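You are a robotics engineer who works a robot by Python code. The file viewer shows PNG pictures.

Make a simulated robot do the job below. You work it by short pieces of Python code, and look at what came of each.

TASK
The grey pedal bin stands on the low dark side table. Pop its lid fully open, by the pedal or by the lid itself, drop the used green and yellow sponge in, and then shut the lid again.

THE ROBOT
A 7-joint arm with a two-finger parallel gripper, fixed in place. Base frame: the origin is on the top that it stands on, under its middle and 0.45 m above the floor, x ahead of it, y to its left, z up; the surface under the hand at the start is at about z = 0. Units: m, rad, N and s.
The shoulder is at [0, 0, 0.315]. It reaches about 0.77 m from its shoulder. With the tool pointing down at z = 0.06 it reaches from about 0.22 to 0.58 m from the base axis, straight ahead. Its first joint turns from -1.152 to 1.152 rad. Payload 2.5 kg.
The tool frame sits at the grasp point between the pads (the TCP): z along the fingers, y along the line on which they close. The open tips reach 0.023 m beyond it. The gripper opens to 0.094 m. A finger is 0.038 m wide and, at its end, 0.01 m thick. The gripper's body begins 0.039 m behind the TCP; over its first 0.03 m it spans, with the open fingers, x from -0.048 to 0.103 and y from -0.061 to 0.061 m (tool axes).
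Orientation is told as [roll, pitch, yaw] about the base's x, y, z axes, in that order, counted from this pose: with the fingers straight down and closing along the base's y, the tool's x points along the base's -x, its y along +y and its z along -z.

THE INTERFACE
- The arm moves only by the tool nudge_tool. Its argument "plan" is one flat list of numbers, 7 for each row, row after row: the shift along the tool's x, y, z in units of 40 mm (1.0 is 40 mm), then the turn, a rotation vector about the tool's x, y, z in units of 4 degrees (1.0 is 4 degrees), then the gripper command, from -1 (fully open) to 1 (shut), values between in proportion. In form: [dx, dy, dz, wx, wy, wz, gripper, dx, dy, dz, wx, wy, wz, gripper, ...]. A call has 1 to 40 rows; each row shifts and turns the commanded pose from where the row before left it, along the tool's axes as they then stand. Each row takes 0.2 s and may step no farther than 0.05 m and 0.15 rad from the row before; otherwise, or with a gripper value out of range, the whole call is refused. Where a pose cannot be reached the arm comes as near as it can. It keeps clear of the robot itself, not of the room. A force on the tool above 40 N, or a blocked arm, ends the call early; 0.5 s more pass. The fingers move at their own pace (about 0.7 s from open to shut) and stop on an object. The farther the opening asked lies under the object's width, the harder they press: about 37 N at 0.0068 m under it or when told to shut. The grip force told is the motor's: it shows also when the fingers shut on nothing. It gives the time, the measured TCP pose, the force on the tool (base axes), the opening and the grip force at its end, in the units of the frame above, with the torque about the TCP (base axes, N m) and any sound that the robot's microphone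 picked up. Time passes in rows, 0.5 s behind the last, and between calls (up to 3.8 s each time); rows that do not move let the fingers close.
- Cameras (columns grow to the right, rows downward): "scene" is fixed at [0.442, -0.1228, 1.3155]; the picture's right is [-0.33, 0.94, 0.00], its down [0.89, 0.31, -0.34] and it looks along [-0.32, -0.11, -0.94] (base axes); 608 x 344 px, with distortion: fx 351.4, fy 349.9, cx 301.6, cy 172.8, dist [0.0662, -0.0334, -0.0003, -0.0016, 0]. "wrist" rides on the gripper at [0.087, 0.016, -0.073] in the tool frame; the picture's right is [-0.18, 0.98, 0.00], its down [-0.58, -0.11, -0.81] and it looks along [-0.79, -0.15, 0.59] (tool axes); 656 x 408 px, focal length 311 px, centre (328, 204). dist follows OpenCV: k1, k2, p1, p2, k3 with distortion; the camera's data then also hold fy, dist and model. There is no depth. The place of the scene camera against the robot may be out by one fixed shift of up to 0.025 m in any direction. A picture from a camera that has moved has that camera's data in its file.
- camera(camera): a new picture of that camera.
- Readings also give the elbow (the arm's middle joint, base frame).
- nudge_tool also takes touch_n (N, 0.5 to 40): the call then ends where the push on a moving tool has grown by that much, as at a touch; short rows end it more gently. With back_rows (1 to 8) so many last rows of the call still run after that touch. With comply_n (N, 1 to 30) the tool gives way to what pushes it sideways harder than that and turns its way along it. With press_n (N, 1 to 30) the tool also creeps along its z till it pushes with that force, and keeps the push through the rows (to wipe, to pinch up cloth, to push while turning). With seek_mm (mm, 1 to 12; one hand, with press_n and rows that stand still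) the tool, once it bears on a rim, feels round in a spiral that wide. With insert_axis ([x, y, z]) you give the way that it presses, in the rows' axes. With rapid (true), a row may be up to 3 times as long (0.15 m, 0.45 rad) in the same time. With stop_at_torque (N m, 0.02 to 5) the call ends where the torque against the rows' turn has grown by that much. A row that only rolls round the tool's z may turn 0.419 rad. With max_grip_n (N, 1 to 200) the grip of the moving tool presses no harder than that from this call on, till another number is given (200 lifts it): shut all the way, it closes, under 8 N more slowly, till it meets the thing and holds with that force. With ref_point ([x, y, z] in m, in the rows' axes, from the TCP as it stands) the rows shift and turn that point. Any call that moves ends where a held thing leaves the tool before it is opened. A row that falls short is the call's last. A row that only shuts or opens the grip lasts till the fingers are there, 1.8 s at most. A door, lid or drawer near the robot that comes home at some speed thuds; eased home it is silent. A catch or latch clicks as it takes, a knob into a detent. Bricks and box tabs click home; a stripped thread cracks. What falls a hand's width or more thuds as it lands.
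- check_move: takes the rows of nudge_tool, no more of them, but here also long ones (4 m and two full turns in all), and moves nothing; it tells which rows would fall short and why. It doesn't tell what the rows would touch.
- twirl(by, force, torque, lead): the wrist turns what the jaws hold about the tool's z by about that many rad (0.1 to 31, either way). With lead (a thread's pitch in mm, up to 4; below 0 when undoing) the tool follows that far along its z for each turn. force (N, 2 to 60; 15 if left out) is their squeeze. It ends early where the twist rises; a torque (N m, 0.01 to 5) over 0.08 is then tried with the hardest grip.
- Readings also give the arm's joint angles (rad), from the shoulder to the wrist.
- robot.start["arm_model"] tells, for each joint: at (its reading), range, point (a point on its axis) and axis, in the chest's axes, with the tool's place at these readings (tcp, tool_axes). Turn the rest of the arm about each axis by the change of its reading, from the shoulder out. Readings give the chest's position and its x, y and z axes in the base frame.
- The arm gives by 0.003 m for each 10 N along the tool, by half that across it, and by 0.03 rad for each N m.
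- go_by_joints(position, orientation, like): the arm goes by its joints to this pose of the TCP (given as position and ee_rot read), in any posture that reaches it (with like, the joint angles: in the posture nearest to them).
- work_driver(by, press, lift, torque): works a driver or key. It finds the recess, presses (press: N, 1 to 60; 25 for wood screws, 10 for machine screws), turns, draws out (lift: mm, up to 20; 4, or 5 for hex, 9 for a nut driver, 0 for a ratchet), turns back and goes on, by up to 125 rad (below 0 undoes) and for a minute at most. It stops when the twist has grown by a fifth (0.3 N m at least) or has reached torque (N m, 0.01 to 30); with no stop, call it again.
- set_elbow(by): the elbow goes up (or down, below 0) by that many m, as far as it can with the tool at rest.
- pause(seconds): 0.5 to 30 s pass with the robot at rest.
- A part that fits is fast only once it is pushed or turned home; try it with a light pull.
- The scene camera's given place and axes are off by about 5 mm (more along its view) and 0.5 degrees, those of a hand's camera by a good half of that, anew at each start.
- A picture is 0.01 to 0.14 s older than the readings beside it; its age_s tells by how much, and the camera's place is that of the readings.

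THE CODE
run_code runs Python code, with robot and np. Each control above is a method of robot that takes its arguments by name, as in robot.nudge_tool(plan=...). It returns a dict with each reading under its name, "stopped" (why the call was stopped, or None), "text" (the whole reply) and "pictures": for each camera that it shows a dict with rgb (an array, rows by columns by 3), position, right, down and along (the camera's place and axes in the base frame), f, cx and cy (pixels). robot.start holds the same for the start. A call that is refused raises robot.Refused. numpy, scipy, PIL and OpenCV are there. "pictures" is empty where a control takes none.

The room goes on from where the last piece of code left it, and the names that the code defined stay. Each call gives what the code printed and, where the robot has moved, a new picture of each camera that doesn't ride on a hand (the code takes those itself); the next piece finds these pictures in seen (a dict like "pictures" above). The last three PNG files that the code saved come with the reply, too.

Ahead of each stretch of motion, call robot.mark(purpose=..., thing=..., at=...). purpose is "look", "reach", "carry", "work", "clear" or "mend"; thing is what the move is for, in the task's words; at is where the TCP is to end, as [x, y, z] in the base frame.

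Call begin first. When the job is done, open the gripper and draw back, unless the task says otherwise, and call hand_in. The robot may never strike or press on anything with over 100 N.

Request:
begin()

```text
The code runs in /workdir/runs/start0.
time_s: 0.0
position: [0.3225, -0.0403, 0.5087]
ee_rot: [0.001, -0.001, -0.001]
ft_force: [0.2, -1.1, -0.1]
ft_torque: [-0.04, -0.03, 0.02]
opening: 0.094
grip_force: 0.1
joint angles: [0.038, 0.009, -0.087, 1.44, 0.0, 1.695, -0.126]
elbow: [0.0296, -0.0043, 0.6154]
chest position: [0.0006, 0.0004, 0.3156]
chest axes: [[1.0, 0.0, 0.0], [0.0, 1.0, 0.0], [0.0, 0.0, 1.0]]
at 0 s; pictures: scene
```

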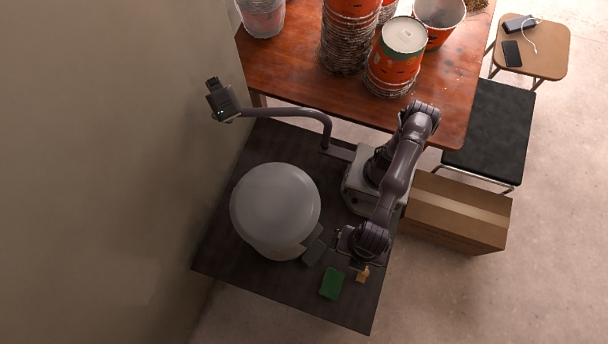

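```python
from PIL import Image
import cv2
print(robot.start.keys())
print(robot.start['arm_model'])
s=robot.camera(camera='scene'); w=robot.camera(camera='wrist')
print(s['text']); print(w['text'])
S=s['pictures']['scene']; W=w['pictures']['wrist']
for P in (S,W): print({k:v for k,v in P.items() if k!='rgb'})
Image.fromarray(S['rgb'][120:344,180:440]).resize((1300,1120),Image.LANCZOS).save('s.png')
Image.fromarray(W['rgb']).resize((1312,816),Image.LANCZOS).save('w.png')
```

```text
dict_keys(['stopped', 'text', 'time_s', 'position', 'ee_rot', 'ft_force', 'ft_torque', 'opening', 'grip_force', 'joint angles', 'elbow', 'chest position', 'chest axes', 'pictures', 'arm_model'])
{'at': [0.0384, 0.00803, -0.08692, 1.4392, 0.00035, 1.69419, -0.12497], 'range': [[-1.11701, 1.11701], [-1.46608, 2.05949], [-2.56563, 2.56563], [0.03491, 2.56563], [-2.86234, 2.86234], [-2.00713, 2.00713], [-3.00197, 3.00197]], 'point': [[0.0, 0.0, -0.115], [0.0, 0.0, 0.0], [0.0007, 0.0, 0.09], [0.0295, -0.0035, 0.2998], [0.1207, -0.015, 0.3388], [0.3216, -0.0402, 0.3639], [0.3216, -0.0402, 0.2999]], 'axis': [[0.0, 0.0, -1.0], [0.0383, 0.9993, 0.0], [0.0079, -0.0003, 1.0], [0.1249, 0.9922, -0.0007], [0.9846, -0.1238, 0.1233], [0.1248, 0.9922, -0.0003], [0.0001, -0.0003, -1.0]], 'slides': [False, False, False, False, False, False, False], 'tcp': [0.3216, -0.0403, 0.1929], 'tool_axes': [[-1.0, 0.0001, -0.0001], [0.0001, 1.0, -0.0003], [0.0001, -0.0003, -1.0]]}
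taken
taken
{'position': array([ 0.442 , -0.1228,  1.3155]), 'right': array([-0.3341,  0.9425,  0.    ]), 'down': array([ 0.887 ,  0.3144, -0.3383]), 'along': array([-0.3188, -0.113 , -0.9411]), 'f': 351.4, 'cx': 301.6, 'cy': 172.8, 'fy': 349.9, 'dist': array([ 0.0662, -0.0334, -0.0003, -0.0016,  0.    ]), 'model': 'radial', 'age_s': 0.081}
{'position': array([ 0.2331, -0.0256,  0.5812]), 'right': array([ 1.844e-01,  9.829e-01, -9.000e-04]), 'down': array([ 0.5819, -0.1085,  0.806 ]), 'along': array([ 0.7921, -0.1491, -0.5918]), 'f': 310.6, 'cx': 328.0, 'cy': 204.0, 'age_s': 0.033}
at 0 s; pictures: s.png, w.png
```

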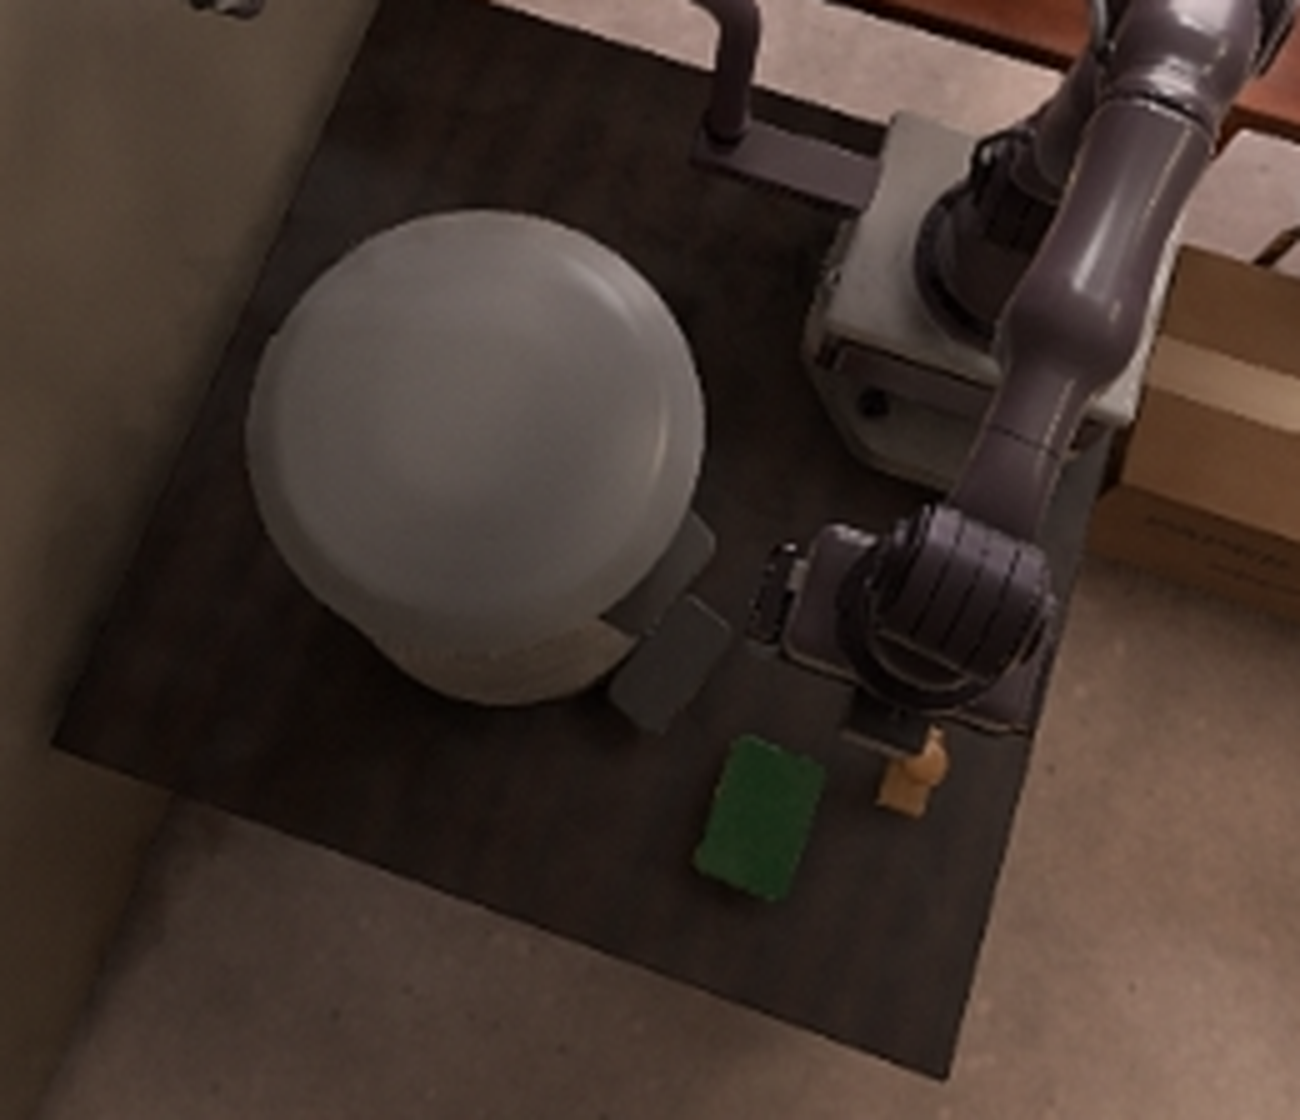

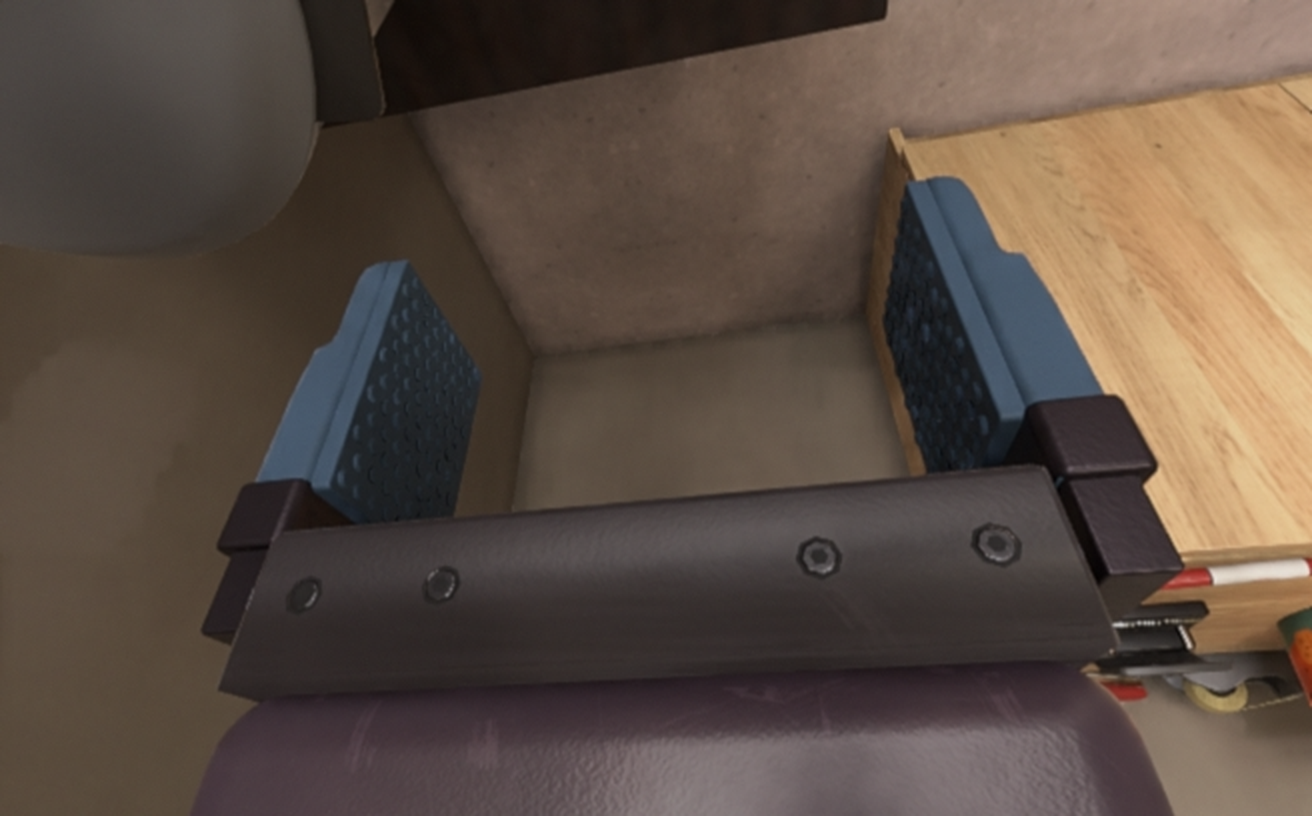

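```python
from scipy.spatial.transform import Rotation as Rot
def ray(P,u,v):
    if 'dist' in P:
        K=np.array([[P['f'],0,P['cx']],[0,P['fy'],P['cy']],[0,0,1]])
        x,y=cv2.undistortPoints(np.array([[[u,v]]],float),K,np.array(P['dist']))[0,0]
    else: x,y=(u-P['cx'])/P['f'],(v-P['cy'])/P['f']
    d=P['along']+x*P['right']+y*P['down']; return d/np.linalg.norm(d)
def onz(P,u,v,z):
    d=ray(P,u,v); return P['position']+d*(z-P['position'][2])/d[2]
def proj(P,X):
    X=np.atleast_2d(X)-P['position']; c=np.c_[X@P['right'],X@P['down'],X@P['along']]
    K=np.array([[P['f'],0,P['cx']],[0,P.get('fy',P['f']),P['cy']],[0,0,1]])
    return cv2.projectPoints(c,np.zeros(3),np.zeros(3),K,np.array(P.get('dist',np.zeros(5)),float))[0][:,0]
def tri(obs):
    A=np.zeros((3,3));b=np.zeros(3)
    for P,u,v in obs:
        d=ray(P,u,v);M=np.eye(3)-np.outer(d,d);A+=M;b+=M@P['position']
    X=np.linalg.solve(A,b)
    return X,[round(float(np.linalg.norm(np.cross(X-P['position'],ray(P,u,v)))),4) for P,u,v in obs]
def crop(P,x0,y0,x1,y1,k,name,g=1.0):
    a=P['rgb'][y0:y1,x0:x1].astype(float)/255
    a=(np.clip(a**g,0,1)*255).astype(np.uint8)
    Image.fromarray(a).resize(((x1-x0)*k,(y1-y0)*k),Image.BICUBIC).save(name)
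np.set_printoptions(precision=4,suppress=True)
def sc(u,v): return (180+(u+.5)/5-.5,120+(v+.5)/5-.5)
def wc(u,v): return ((u+.5)/2-.5,(v+.5)/2-.5)
print('table corner',onz(S,*sc(948,1079),0),onz(W,*wc(886,18),0),tri([(S,*sc(948,1079)),(W,*wc(886,18))]))
print('table corner',onz(S,*sc(52,743),0))
print('tab corner',tri([(S,*sc(643,640)),(W,*wc(385,118))]))
print('tab root',tri([(S,*sc(598,617)),(W,*wc(318,123))]))
for p in [(742,733),(828,768),(782,905),(694,868)]: print('sponge',onz(S,*sc(*p),0.03))
for p in [(690,595),(735,632),(658,738),(607,695)]: print('pedal',onz(S,*sc(*p),0.03))
print('toy',onz(S,*sc(903,800),0.0))
ims=[robot.camera(camera='scene')['pictures']['scene']['rgb'].astype(float) for i in range(8)]
S['rgb']=np.mean(ims,0).astype(np.uint8)
crop(S,215,145,385,315,7,'s.png',0.6)
crop(W,0,0,328,204,4,'w.png',0.6)
crop(S,0,0,608,344,2,'s2.png',0.7)
```

```text
table corner [0.4713 0.1298 0.    ] [0.4946 0.1237 0.    ] (array([0.4708, 0.115 , 0.0522]), [0.0047, 0.0047])
table corner [ 0.4742 -0.5356  0.    ]
tab corner (array([ 0.3212, -0.1432,  0.3768]), [0.0077, 0.0077])
tab root (array([ 0.3187, -0.1693,  0.3739]), [0.0089, 0.0089])
sponge [ 0.3072 -0.0715  0.03  ]
sponge [ 0.3095 -0.0074  0.03  ]
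sponge [ 0.4058 -0.0108  0.03  ]
sponge [ 0.4035 -0.0749  0.03  ]
pedal [ 0.2276 -0.137   0.03  ]
pedal [ 0.2419 -0.098   0.03  ]
pedal [ 0.3303 -0.1263  0.03  ]
pedal [ 0.3145 -0.1701  0.03  ]
toy [0.3093 0.0519 0.    ]
at 0 s; pictures: s.png, w.png, s2.png
```

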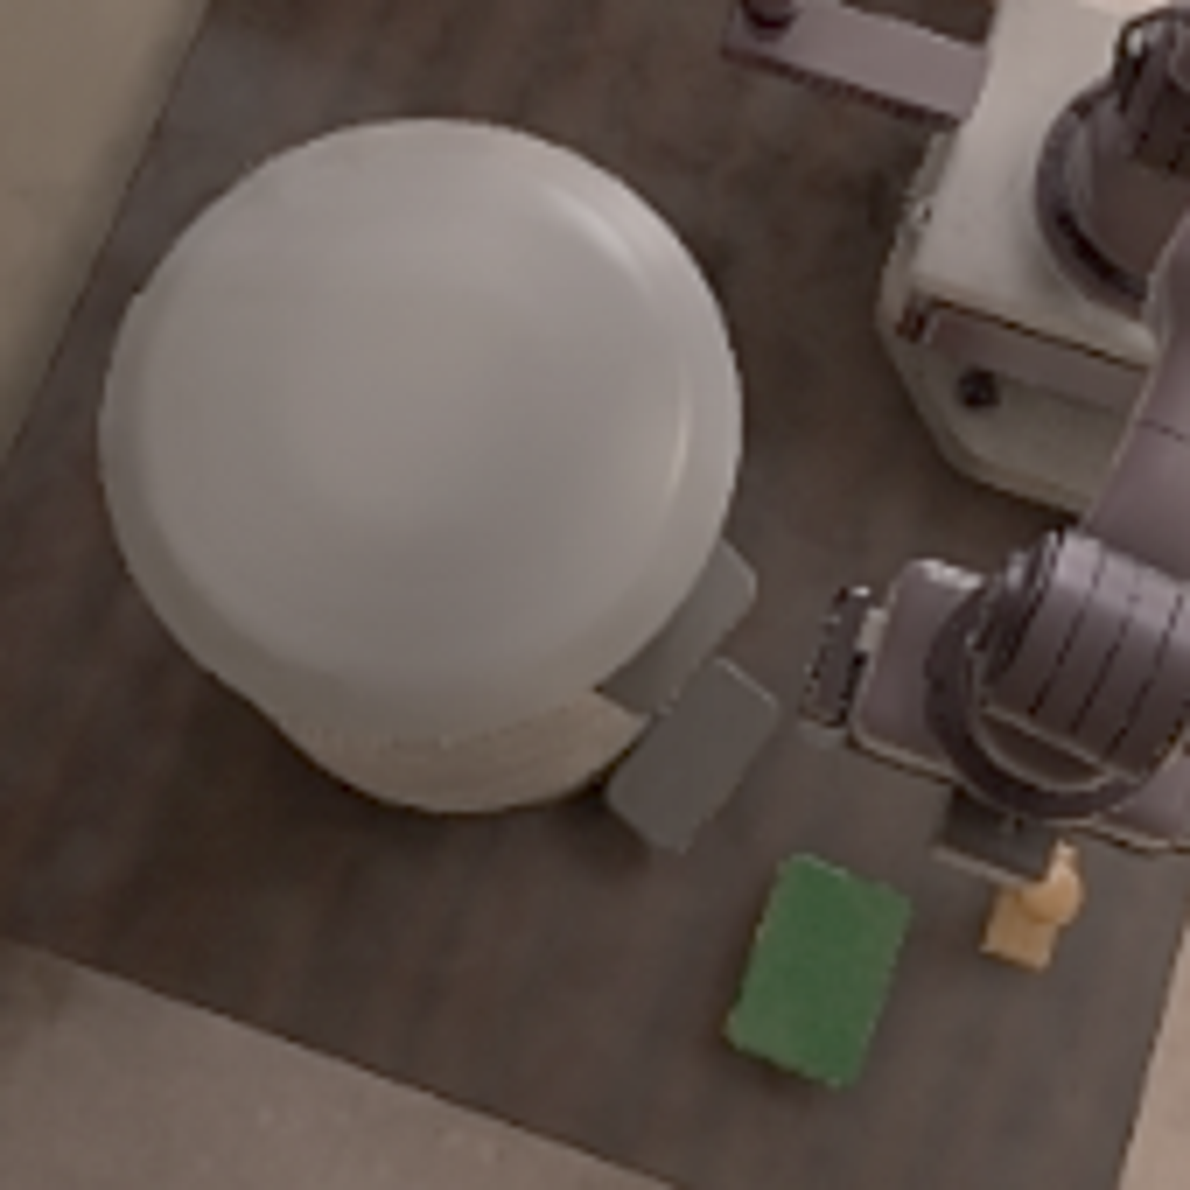

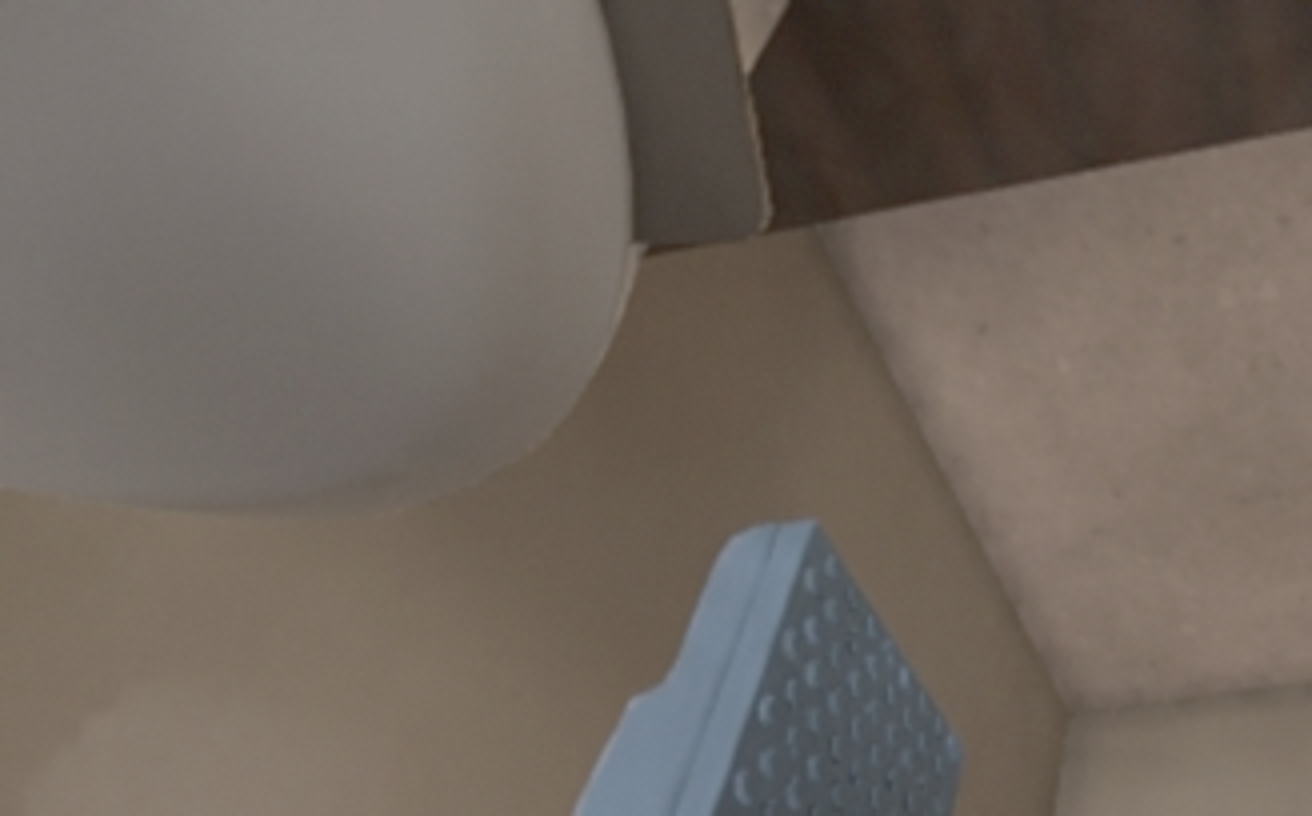

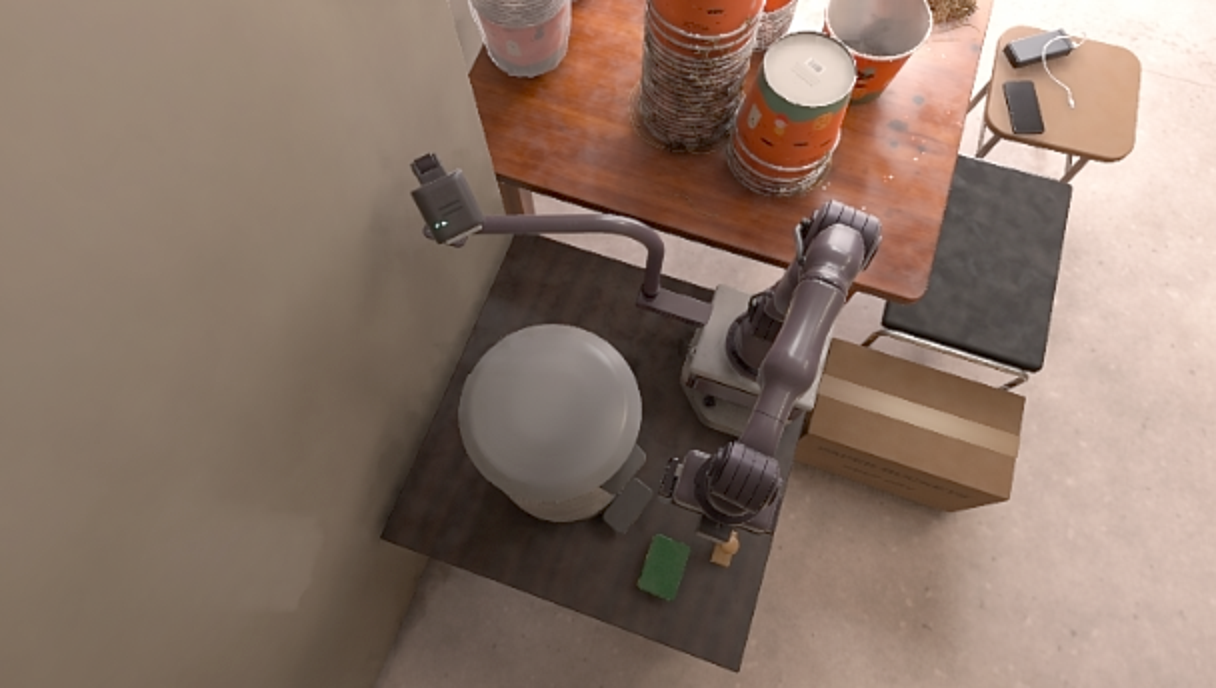

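```python
from scipy.optimize import least_squares
def s7(u,v): return (215+(u+.5)/7-.5,145+(v+.5)/7-.5)
def w4(u,v): return ((u+.5)/4-.5,(v+.5)/4-.5)
lidS=[s7(*p) for p in [(430,117),(300,143),(200,215),(102,440),(125,550),(200,660),(595,688),(660,630),(722,535),(743,420),(715,295),(640,190),(540,135)]]
lidW=[w4(*p) for p in [(600,5),(622,100),(634,200),(630,280),(600,365),(545,440),(450,495)]]
botS=[s7(*p) for p in [(330,770),(400,803),(470,812),(540,798),(600,765)]]
S0pos=np.array([0.442,-0.1228,1.3155])
def res(p):
    d=p[:3];cx,cy,R,h,Rb=p[3:8]
    P=dict(S);P['position']=S0pos+d
    r=[]
    for q in lidS: r.append(np.linalg.norm(onz(P,*q,h)[:2]-[cx,cy])-R)
    for q in lidW: r.append(np.linalg.norm(onz(W,*q,h)[:2]-[cx,cy])-R)
    for q in botS: r.append(np.linalg.norm(onz(P,*q,0)[:2]-[cx,cy])-Rb)
    r+=list((onz(P,*sc(948,1079),0)-onz(W,*wc(886,18),0))[:2]*.5)
    r+=list((onz(P,*s7(648,717),p[8])-onz(W,*w4(775,232),p[8]))[:2])
    r+=list((onz(P,*s7(592,689),p[8])-onz(W,*w4(634,246),p[8]))[:2])
    r+=list(d*0.05)
    return r
o=least_squares(res,[0,0,0,.25,-.3,.13,.35,.12,.35]);print(o.x,o.fun)
S['position']=S0pos+o.x[:3]
for p in [(648,717),(592,689),(722,537),(762,582)]: print('tab',onz(S,*s7(*p),o.x[8]))
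for p in [(720,655),(783,708),(675,858),(603,803)]: print('pedal',onz(S,*s7(*p),0.03))
for p in [(790,850),(915,897),(848,1090),(722,1040)]: print('sponge',onz(S,*s7(*p),0.03))
for p in [(135,295),(100,415)]: print('hinge',onz(S,*s7(*p),o.x[6]))
for p in [(980,950),(1045,970),(1050,890),(1068,850)]: print('toy',onz(S,*s7(*p),0.0),onz(S,*s7(*p),0.08))
print(onz(W,*w4(815,228),-.45),onz(W,*w4(1065,712),-.45))
```

```text
[ 0.0242 -0.0017 -0.0145  0.2553 -0.2775  0.127   0.3515  0.1189  0.3484] [ 0.0001  0.0004 -0.0016 -0.0002 -0.0004  0.0007  0.0011 -0.      0.0006
 -0.0002 -0.0005  0.0012  0.0003 -0.0005 -0.0005 -0.0001  0.0003 -0.0002
 -0.     -0.0003  0.0014  0.0003  0.     -0.0006 -0.0011  0.0003  0.0008
 -0.0003 -0.0031 -0.0007  0.0017  0.0012 -0.0001 -0.0007]
tab [ 0.3378 -0.1543  0.3484]
tab [ 0.3349 -0.178   0.3484]
tab [ 0.2624 -0.1499  0.3484]
tab [ 0.274  -0.1296  0.3484]
pedal [ 0.2528 -0.1397  0.03  ]
pedal [ 0.2676 -0.1009  0.03  ]
pedal [ 0.3558 -0.1287  0.03  ]
pedal [ 0.3426 -0.1715  0.03  ]
sponge [ 0.3329 -0.0759  0.03  ]
sponge [ 0.3335 -0.0106  0.03  ]
sponge [ 0.4298 -0.015   0.03  ]
sponge [ 0.4287 -0.0795  0.03  ]
hinge [ 0.2479 -0.4047  0.3515]
hinge [ 0.2985 -0.3978  0.3515]
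toy [0.3439 0.0303 0.    ] [0.3514 0.0208 0.08  ]
toy [0.342  0.0636 0.    ] [0.3497 0.052  0.08  ]
toy [0.304  0.0555 0.    ] [0.314  0.0444 0.08  ]
toy [0.282  0.0587 0.    ] [0.2933 0.0475 0.08  ]
[ 0.7011 -0.5466 -0.45  ] [ 1.3358 -0.5513 -0.45  ]
at 0 s; pictures: none, as the robot has not moved
```

```python
from scipy.spatial.transform import Slerp, RotationSpline
from scipy.interpolate import CubicSpline, PchipInterpolator
DS=o.x[:3].copy()
R0=np.diag([-1.,1,-1])
def Rof(e): return Rot.from_euler('xyz',e).as_matrix()@R0
def Rdeg(*e): return Rof(np.radians(e))
def eof(R): return Rot.from_matrix(R@R0).as_euler('xyz')
last=robot.start
def cur(): return np.array(last['position']),Rof(last['ee_rot'])
def rows_from(poses,start=None):
    p,R=start or cur(); out=[]
    for q,Q,g in poses:
        out+=list(R.T@(q-p)/0.04)+list(np.degrees(Rot.from_matrix(R.T@Q).as_rotvec())/4)+[float(np.clip(g,-1,1))]
        p,R=q,Q
    return [float(x) for x in out]
def path(wps,g0,v=0.035,w=0.11,start=None,nmin=2):
    p,R=start or cur()
    P=np.array([p]+[a[0] for a in wps]);Rs=Rot.from_matrix([R]+[a[1] for a in wps]);G=[g0]+[a[2] for a in wps]
    d=[max(np.linalg.norm(P[i+1]-P[i])/v,(Rs[i].inv()*Rs[i+1]).magnitude()/w,1e-3) for i in range(len(wps))]
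    T=np.r_[0,np.cumsum(d)]
    fp=PchipInterpolator(T,P);rv=PchipInterpolator(T,(Rs*Rs[0].inv()).as_rotvec())
    N=max(nmin,int(np.ceil(T[-1]))+2)
    wts=np.ones(N)
    if N>=5: wts[[0,-1]]=.35;wts[[1,-2]]=.75
    elif N>=3: wts[[0,-1]]=.6
    ts=np.cumsum(wts)/wts.sum()*T[-1]
    return [(fp(t),(Rot.from_rotvec(rv(t))*Rs[0]).as_matrix(),np.interp(t,T,G)) for t in ts]
def go(poses,**k):
    global last
    last=robot.nudge_tool(plan=rows_from(poses),**k);print(last['text']);return last
def scene(n=4):
    ps=[robot.camera(camera='scene')['pictures']['scene'] for i in range(n)]
    P=dict(ps[0]);P['rgb']=np.mean([p['rgb'].astype(float) for p in ps],0).astype(np.uint8);P['position']=S0pos+DS;return P
def wrist(): return robot.camera(camera='wrist')['pictures']['wrist']
C=np.array([.2553,-.2775,0]);an=np.radians(70.5);n=np.array([np.cos(an),np.sin(an),0]);t=np.array([n[1],-n[0],0]);ez=np.array([0,0,1.])
def B(r,s,z): return C+r*n+s*t+z*ez
def toB(X): X=np.array(X)-C; return np.array([X@n,X@t,X[2]])
for z in (.55,.6,.65): print(z,[onz(S,*s7(*p),z) for p in [(803,715),(845,590),(850,735),(935,855),(1040,885)]])
for z in (.5,.6,.7,.8): print('head',[onz(S,*p,z) for p in [(228,123),(240,113),(212,117)]])
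print('pole',onz(S,326,148,.05),onz(S,326,148,.1))
Rp=Rdeg(-25,0,-19.5)
pl=path([(B(.243,-.005,.33),Rdeg(-17,0,-12),0.2),(B(.213,0,.15),Rp,1)],-1)
print(len(pl));print(robot.check_move(plan=rows_from(pl))['text'])
```

```text
0.55 [array([ 0.3488, -0.1043,  0.55  ]), array([ 0.3085, -0.1038,  0.55  ]), array([ 0.3497, -0.0892,  0.55  ]), array([ 0.3744, -0.0551,  0.55  ]), array([ 0.3722, -0.0238,  0.55  ])]
0.6 [array([ 0.3566, -0.1056,  0.6   ]), array([ 0.319 , -0.1052,  0.6   ]), array([ 0.3574, -0.0915,  0.6   ]), array([ 0.3805, -0.0598,  0.6   ]), array([ 0.3785, -0.0305,  0.6   ])]
0.65 [array([ 0.3644, -0.107 ,  0.65  ]), array([ 0.3295, -0.1065,  0.65  ]), array([ 0.3652, -0.0939,  0.65  ]), array([ 0.3867, -0.0644,  0.65  ]), array([ 0.3847, -0.0372,  0.65  ])]
head [array([ 0.13  , -0.4419,  0.5   ]), array([ 0.0932, -0.4245,  0.5   ]), array([ 0.128 , -0.4868,  0.5   ])]
head [array([ 0.172 , -0.4023,  0.6   ]), array([ 0.1397, -0.3871,  0.6   ]), array([ 0.1702, -0.4416,  0.6   ])]
head [array([ 0.214 , -0.3627,  0.7   ]), array([ 0.1863, -0.3496,  0.7   ]), array([ 0.2124, -0.3964,  0.7   ])]
head [array([ 0.2559, -0.323 ,  0.8   ]), array([ 0.2329, -0.3122,  0.8   ]), array([ 0.2546, -0.3511,  0.8   ])]
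pole [-0.086  -0.2198  0.05  ] [-0.064 -0.216  0.1  ]
13
every row is in reach
at 0 s; pictures: scene
```

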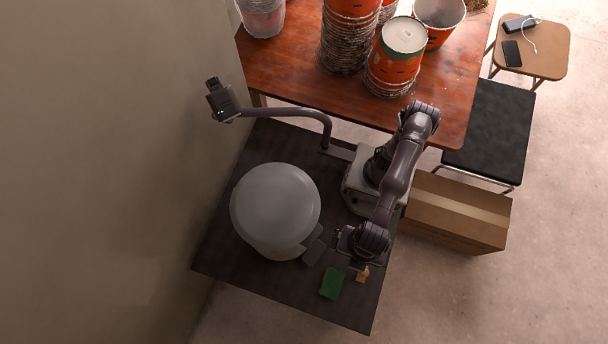

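```python
robot.mark(purpose='reach',thing='pedal of the grey pedal bin',at=list(B(.213,0,.15)))
go(pl)
W1=wrist();S1=scene()
crop(W1,0,0,656,408,2,'w.png',0.6);crop(S1,215,145,385,315,6,'s.png',0.6)
```

```text
time_s: 3.1
position: [0.3242, -0.0778, 0.1489]
ee_rot: [-0.436, -0.001, -0.34]
ft_force: [0.3, -0.4, -0.8]
ft_torque: [-0.01, 0.0, 0.01]
opening: 0.0001
grip_force: 28.8
joint angles: [-0.087, 0.562, -0.131, 2.089, -0.546, 0.709, 0.766]
elbow: [0.1813, 0.0131, 0.5546]
joints allow a turn about the tool's z of: [3.665, -4.189]
chest position: [0.0006, 0.0004, 0.3156]
chest axes: [[1.0, 0.0, 0.0], [0.0, 1.0, 0.0], [0.0, 0.0, 1.0]]
at 3 s; pictures: scene, w.png, s.png
```

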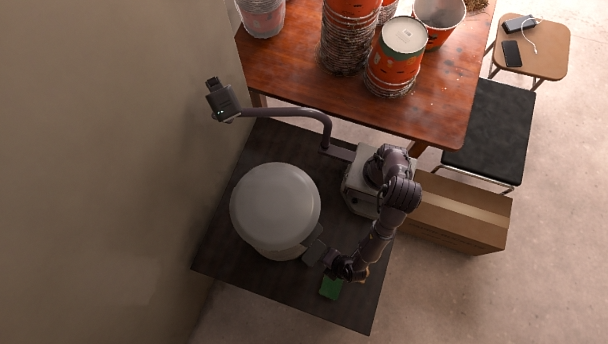

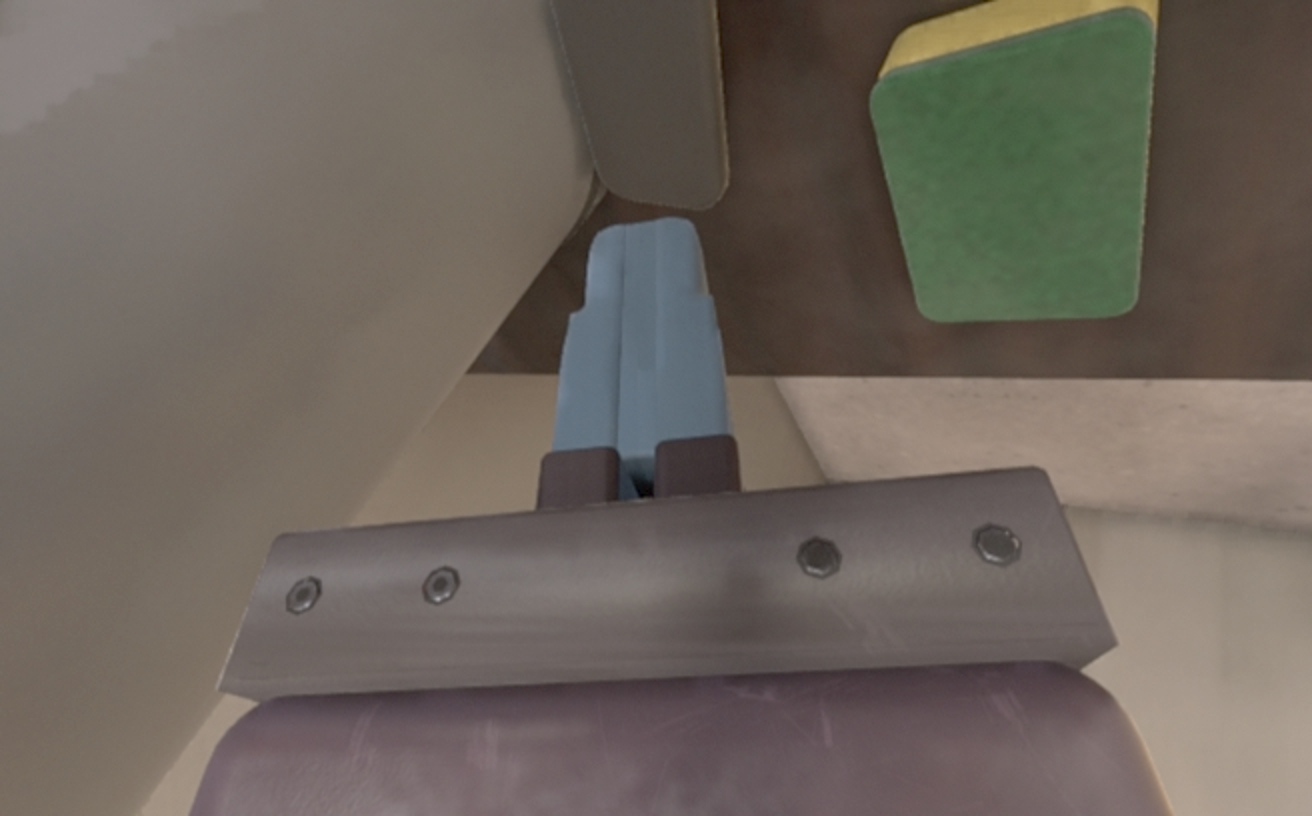

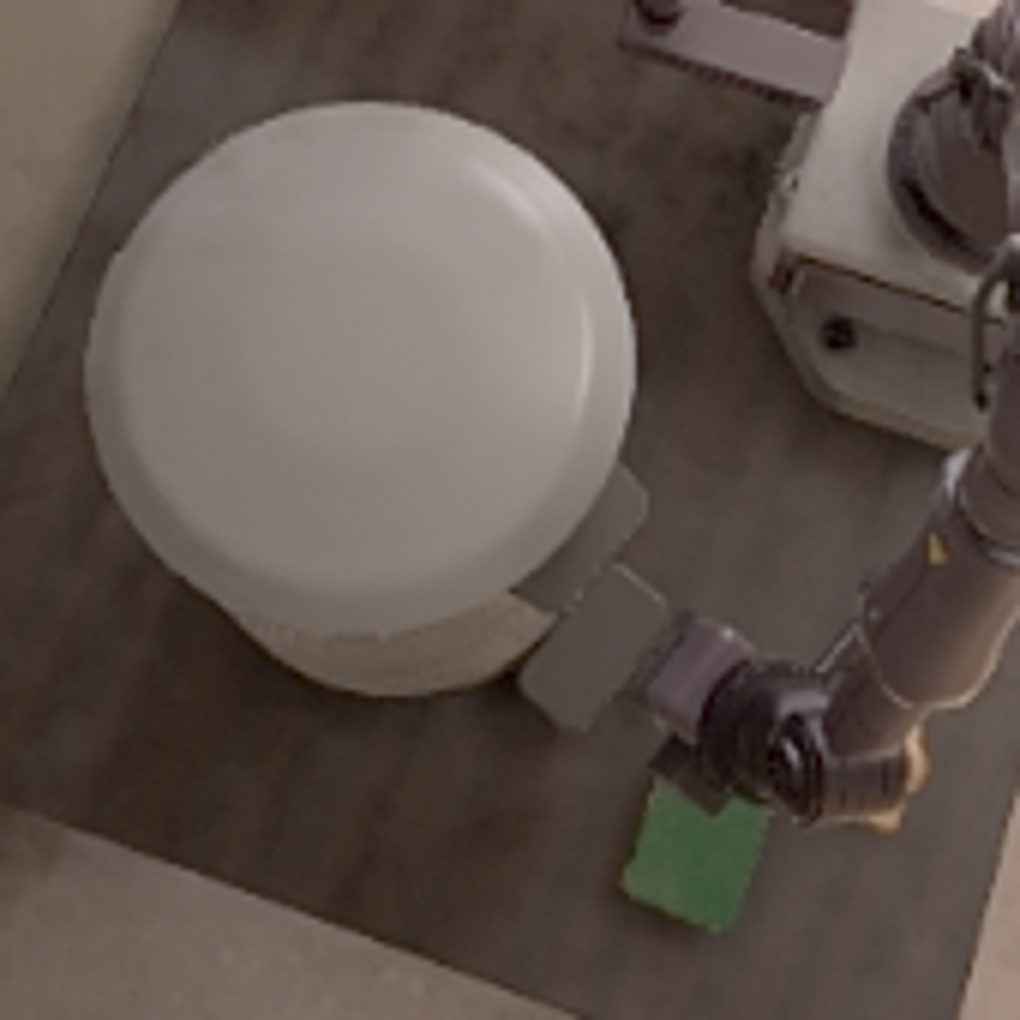

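```python
pairs={'ped_out':((675,858),(729,213)),'ped_in':((603,803),(601,192)),'sp1':((790,850),(866,82)),'sp2':((915,897),(1156,2)),'sp3':((848,1090),(1136,316)),'sp4':((722,1040),(921,323))}
for k,(a,b) in pairs.items():
    X,e=tri([(S,*s7(*a)),(W1,*wc(*b))]);print(k,X,e,toB(X),[onz(W1,*wc(*b),z) for z in (.02,.03,.04)])
print('edge',onz(W1,*wc(470,373),0),onz(W1,*wc(1300,380),0),onz(W,*wc(400,112),0),onz(W,*wc(880,19),0))
for p in [(540,270),(470,370),(350,522),(200,720)]:
    d=ray(W1,*wc(*p));q=W1['position'];d2=d[:2]/np.linalg.norm(d[:2]);s_=(C[:2]-q[:2])@d2
    X=q+d*s_/np.linalg.norm(d[:2]);print('side',X,np.linalg.norm((X-C)[:2]))
```

```text
ped_out [ 0.3587 -0.1268  0.0421] [0.0026, 0.0026] [0.1766 0.0472 0.0421] [array([ 0.3743, -0.1406,  0.02  ]), array([ 0.368 , -0.1334,  0.03  ]), array([ 0.3617, -0.1263,  0.04  ])]
ped_in [ 0.3425 -0.1719  0.0422] [0.0016, 0.0016] [0.1287 0.0469 0.0422] [array([ 0.3526, -0.1951,  0.02  ]), array([ 0.3475, -0.1851,  0.03  ]), array([ 0.3424, -0.175 ,  0.04  ])]
sp1 [ 0.334  -0.0744  0.0297] [0.0019, 0.0019] [0.2178 0.0064 0.0297] [array([ 0.3394, -0.0765,  0.02  ]), array([ 0.335 , -0.0727,  0.03  ]), array([ 0.3306, -0.069 ,  0.04  ])]
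sp2 [ 0.3342 -0.0099  0.0342] [0.0011, 0.0011] [ 0.2786 -0.015   0.0342] [array([ 0.3408, -0.0091,  0.02  ]), array([ 0.3363, -0.0089,  0.03  ]), array([ 0.3318, -0.0088,  0.04  ])]
sp3 [ 0.43   -0.0134  0.0312] [0.0017, 0.0017] [0.3073 0.0765 0.0312] [array([ 0.4414, -0.0121,  0.02  ]), array([ 0.4316, -0.0117,  0.03  ]), array([ 0.4218, -0.0114,  0.04  ])]
sp4 [ 0.4294 -0.078   0.0301] [0.0016, 0.0016] [0.2461 0.0975 0.0301] [array([ 0.4398, -0.0806,  0.02  ]), array([ 0.4301, -0.0766,  0.03  ]), array([ 0.4204, -0.0727,  0.04  ])]
edge [ 0.4928 -0.4652  0.    ] [0.4967 0.0341 0.    ] [ 0.494  -0.3252  0.    ] [0.4945 0.1187 0.    ]
side [ 0.3652 -0.2221  0.0514] 0.1230406885853224
side [ 0.3662 -0.2208  0.1101] 0.1245126046556299
side [ 0.3649 -0.2225  0.1817] 0.12260499601835922
side [ 0.3646 -0.2229  0.2498] 0.12221555807491899
at 3 s; pictures: none, as the robot has not moved
```

```python
Rp=Rdeg(-28,0,-19.5);zt=Rp[:,2]
def tip2tcp(X,R): return X-0.023*R[:,2]
p1=tip2tcp(B(.159,0,.053),Rp)
robot.mark(purpose='reach',thing='pedal of the grey pedal bin',at=list(p1))
go(path([(p1,Rp,1)],1,v=.025))
W2=wrist();crop(W2,0,0,656,408,2,'w0.png',0.6)
p2=tip2tcp(B(.159,0,.012),Rp)
robot.mark(purpose='work',thing='pedal of the grey pedal bin',at=list(p2))
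p,_=cur()
go([(p+(p2-p)*k/12,Rp,1) for k in range(1,13)],touch_n=22)
W3=wrist();S3=scene()
crop(W3,0,0,656,408,2,'w.png',0.6);crop(S3,165,115,385,315,5,'s.png',0.6)
```

```text
time_s: 4.8
position: [0.3128, -0.1167, 0.0739]
ee_rot: [-0.485, 0.001, -0.338]
ft_force: [1.0, 1.1, 0.4]
ft_torque: [0.03, -0.01, -0.01]
opening: 0.0001
grip_force: 29.2
joint angles: [-0.093, 0.812, -0.243, 2.07, -0.656, 0.492, 0.867]
elbow: [0.2385, 0.0126, 0.5024]
joints allow a turn about the tool's z of: [3.665, -4.363]
chest position: [0.0006, 0.0004, 0.3156]
chest axes: [[1.0, 0.0, 0.0], [0.0, 1.0, 0.0], [0.0, 0.0, 1.0]]
time_s: 7.5
position: [0.312, -0.1187, 0.0372]
ee_rot: [-0.5, 0.002, -0.34]
ft_force: [-2.7, 0.9, 17.6]
ft_torque: [0.03, 0.06, 0.0]
opening: 0.0001
grip_force: 28.3
joint angles: [-0.126, 0.944, -0.271, 2.019, -0.665, 0.431, 0.929]
elbow: [0.2562, 0.0276, 0.4683]
joints allow a turn about the tool's z of: [3.665, -4.363]
chest position: [0.0006, 0.0004, 0.3156]
chest axes: [[1.0, 0.0, 0.0001], [0.0, 1.0, 0.0], [-0.0001, 0.0, 1.0]]
heard: click
at 8 s; pictures: scene, w0.png, w.png, s.png
```

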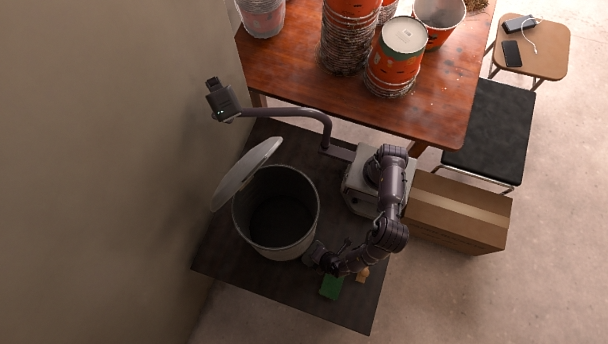

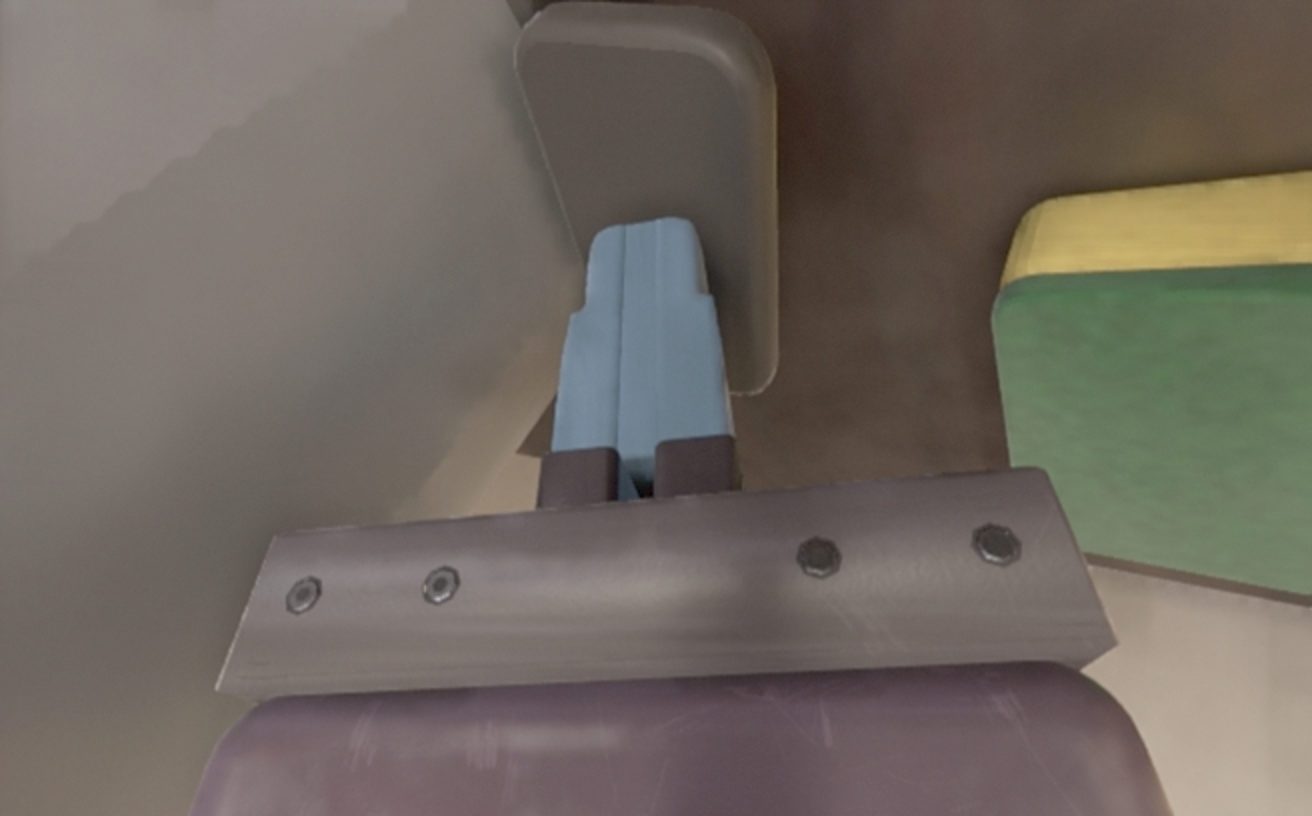

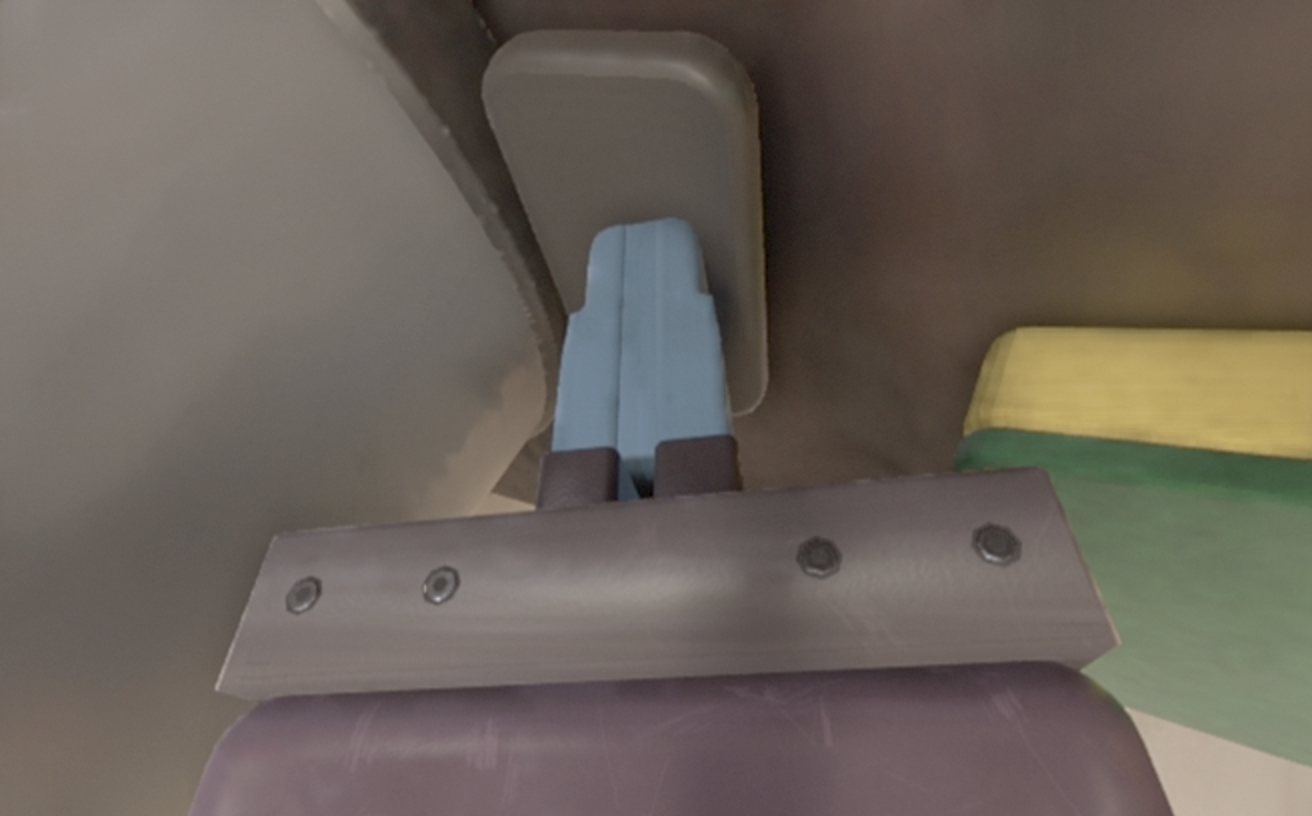

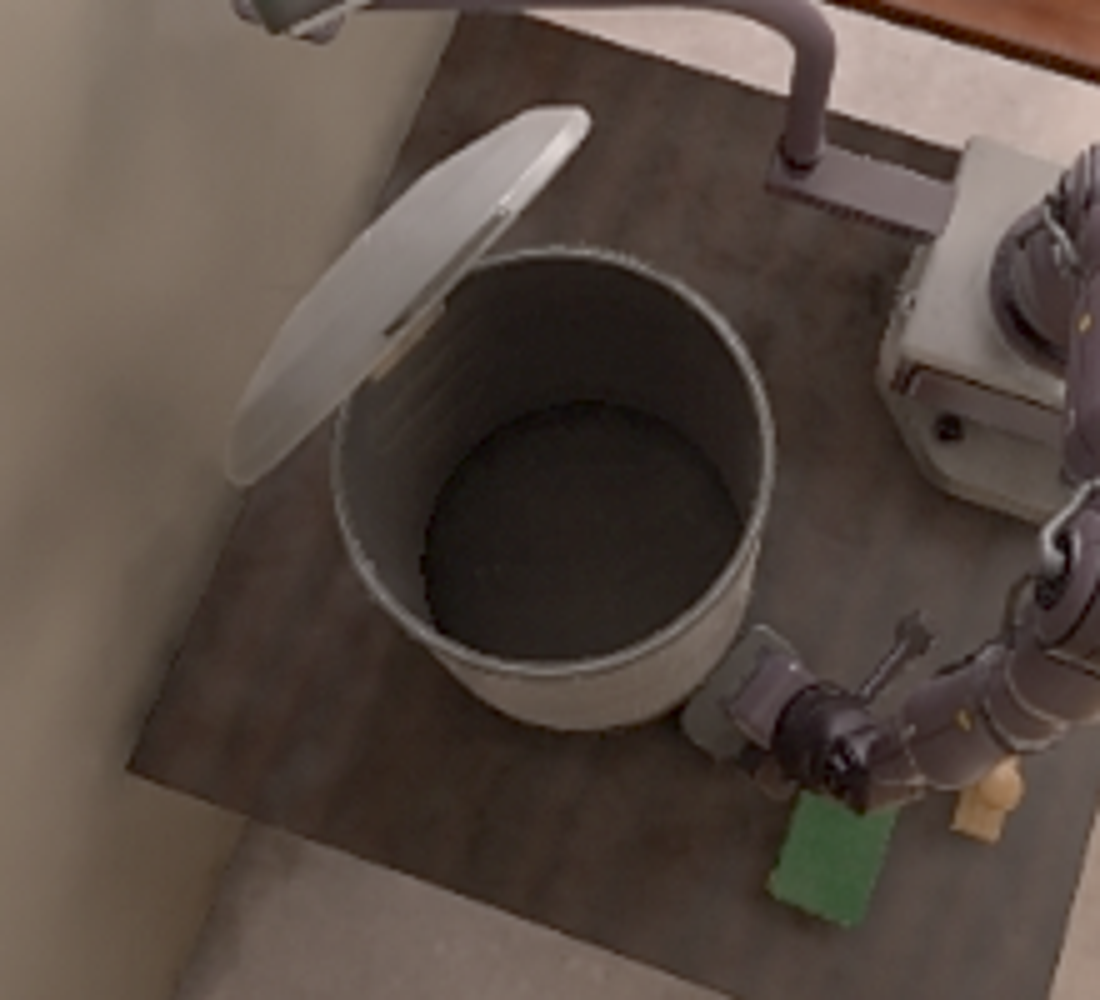

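```python
Rs=Rdeg(0,0,-2.3);SP=np.array([.3825,-.0437,0])
robot.mark(purpose='reach',thing='green and yellow sponge',at=list(SP+[0,0,.075]))
pl=path([(B(.187,.005,.082),Rdeg(-23,0,-17),0.8),(np.array([.36,-.06,.092]),Rdeg(-7,0,-7),-0.7),(SP+[0,0,.075],Rs,-1)],1,v=.022,w=.08)
print(len(pl));go(pl)
W4=wrist();S4=scene()
crop(W4,0,0,656,408,2,'w.png',0.6);crop(S4,165,115,385,315,5,'s.png',0.6)
```

```text
11
time_s: 10.2
position: [0.382, -0.0429, 0.0702]
ee_rot: [0.008, -0.007, -0.044]
ft_force: [-0.2, 0.8, -0.4]
ft_torque: [0.0, -0.01, 0.0]
opening: 0.0919
grip_force: 0.0
joint angles: [0.34, 0.829, 0.272, 1.909, -0.449, 0.457, 0.298]
elbow: [0.2282, -0.0741, 0.4992]
joints allow a turn about the tool's z of: [4.014, -3.84]
chest position: [0.0006, 0.0004, 0.3156]
chest axes: [[1.0, 0.0, 0.0], [0.0, 1.0, 0.0], [0.0, 0.0, 1.0]]
heard: thud
at 10 s; pictures: scene, w.png, s.png
```

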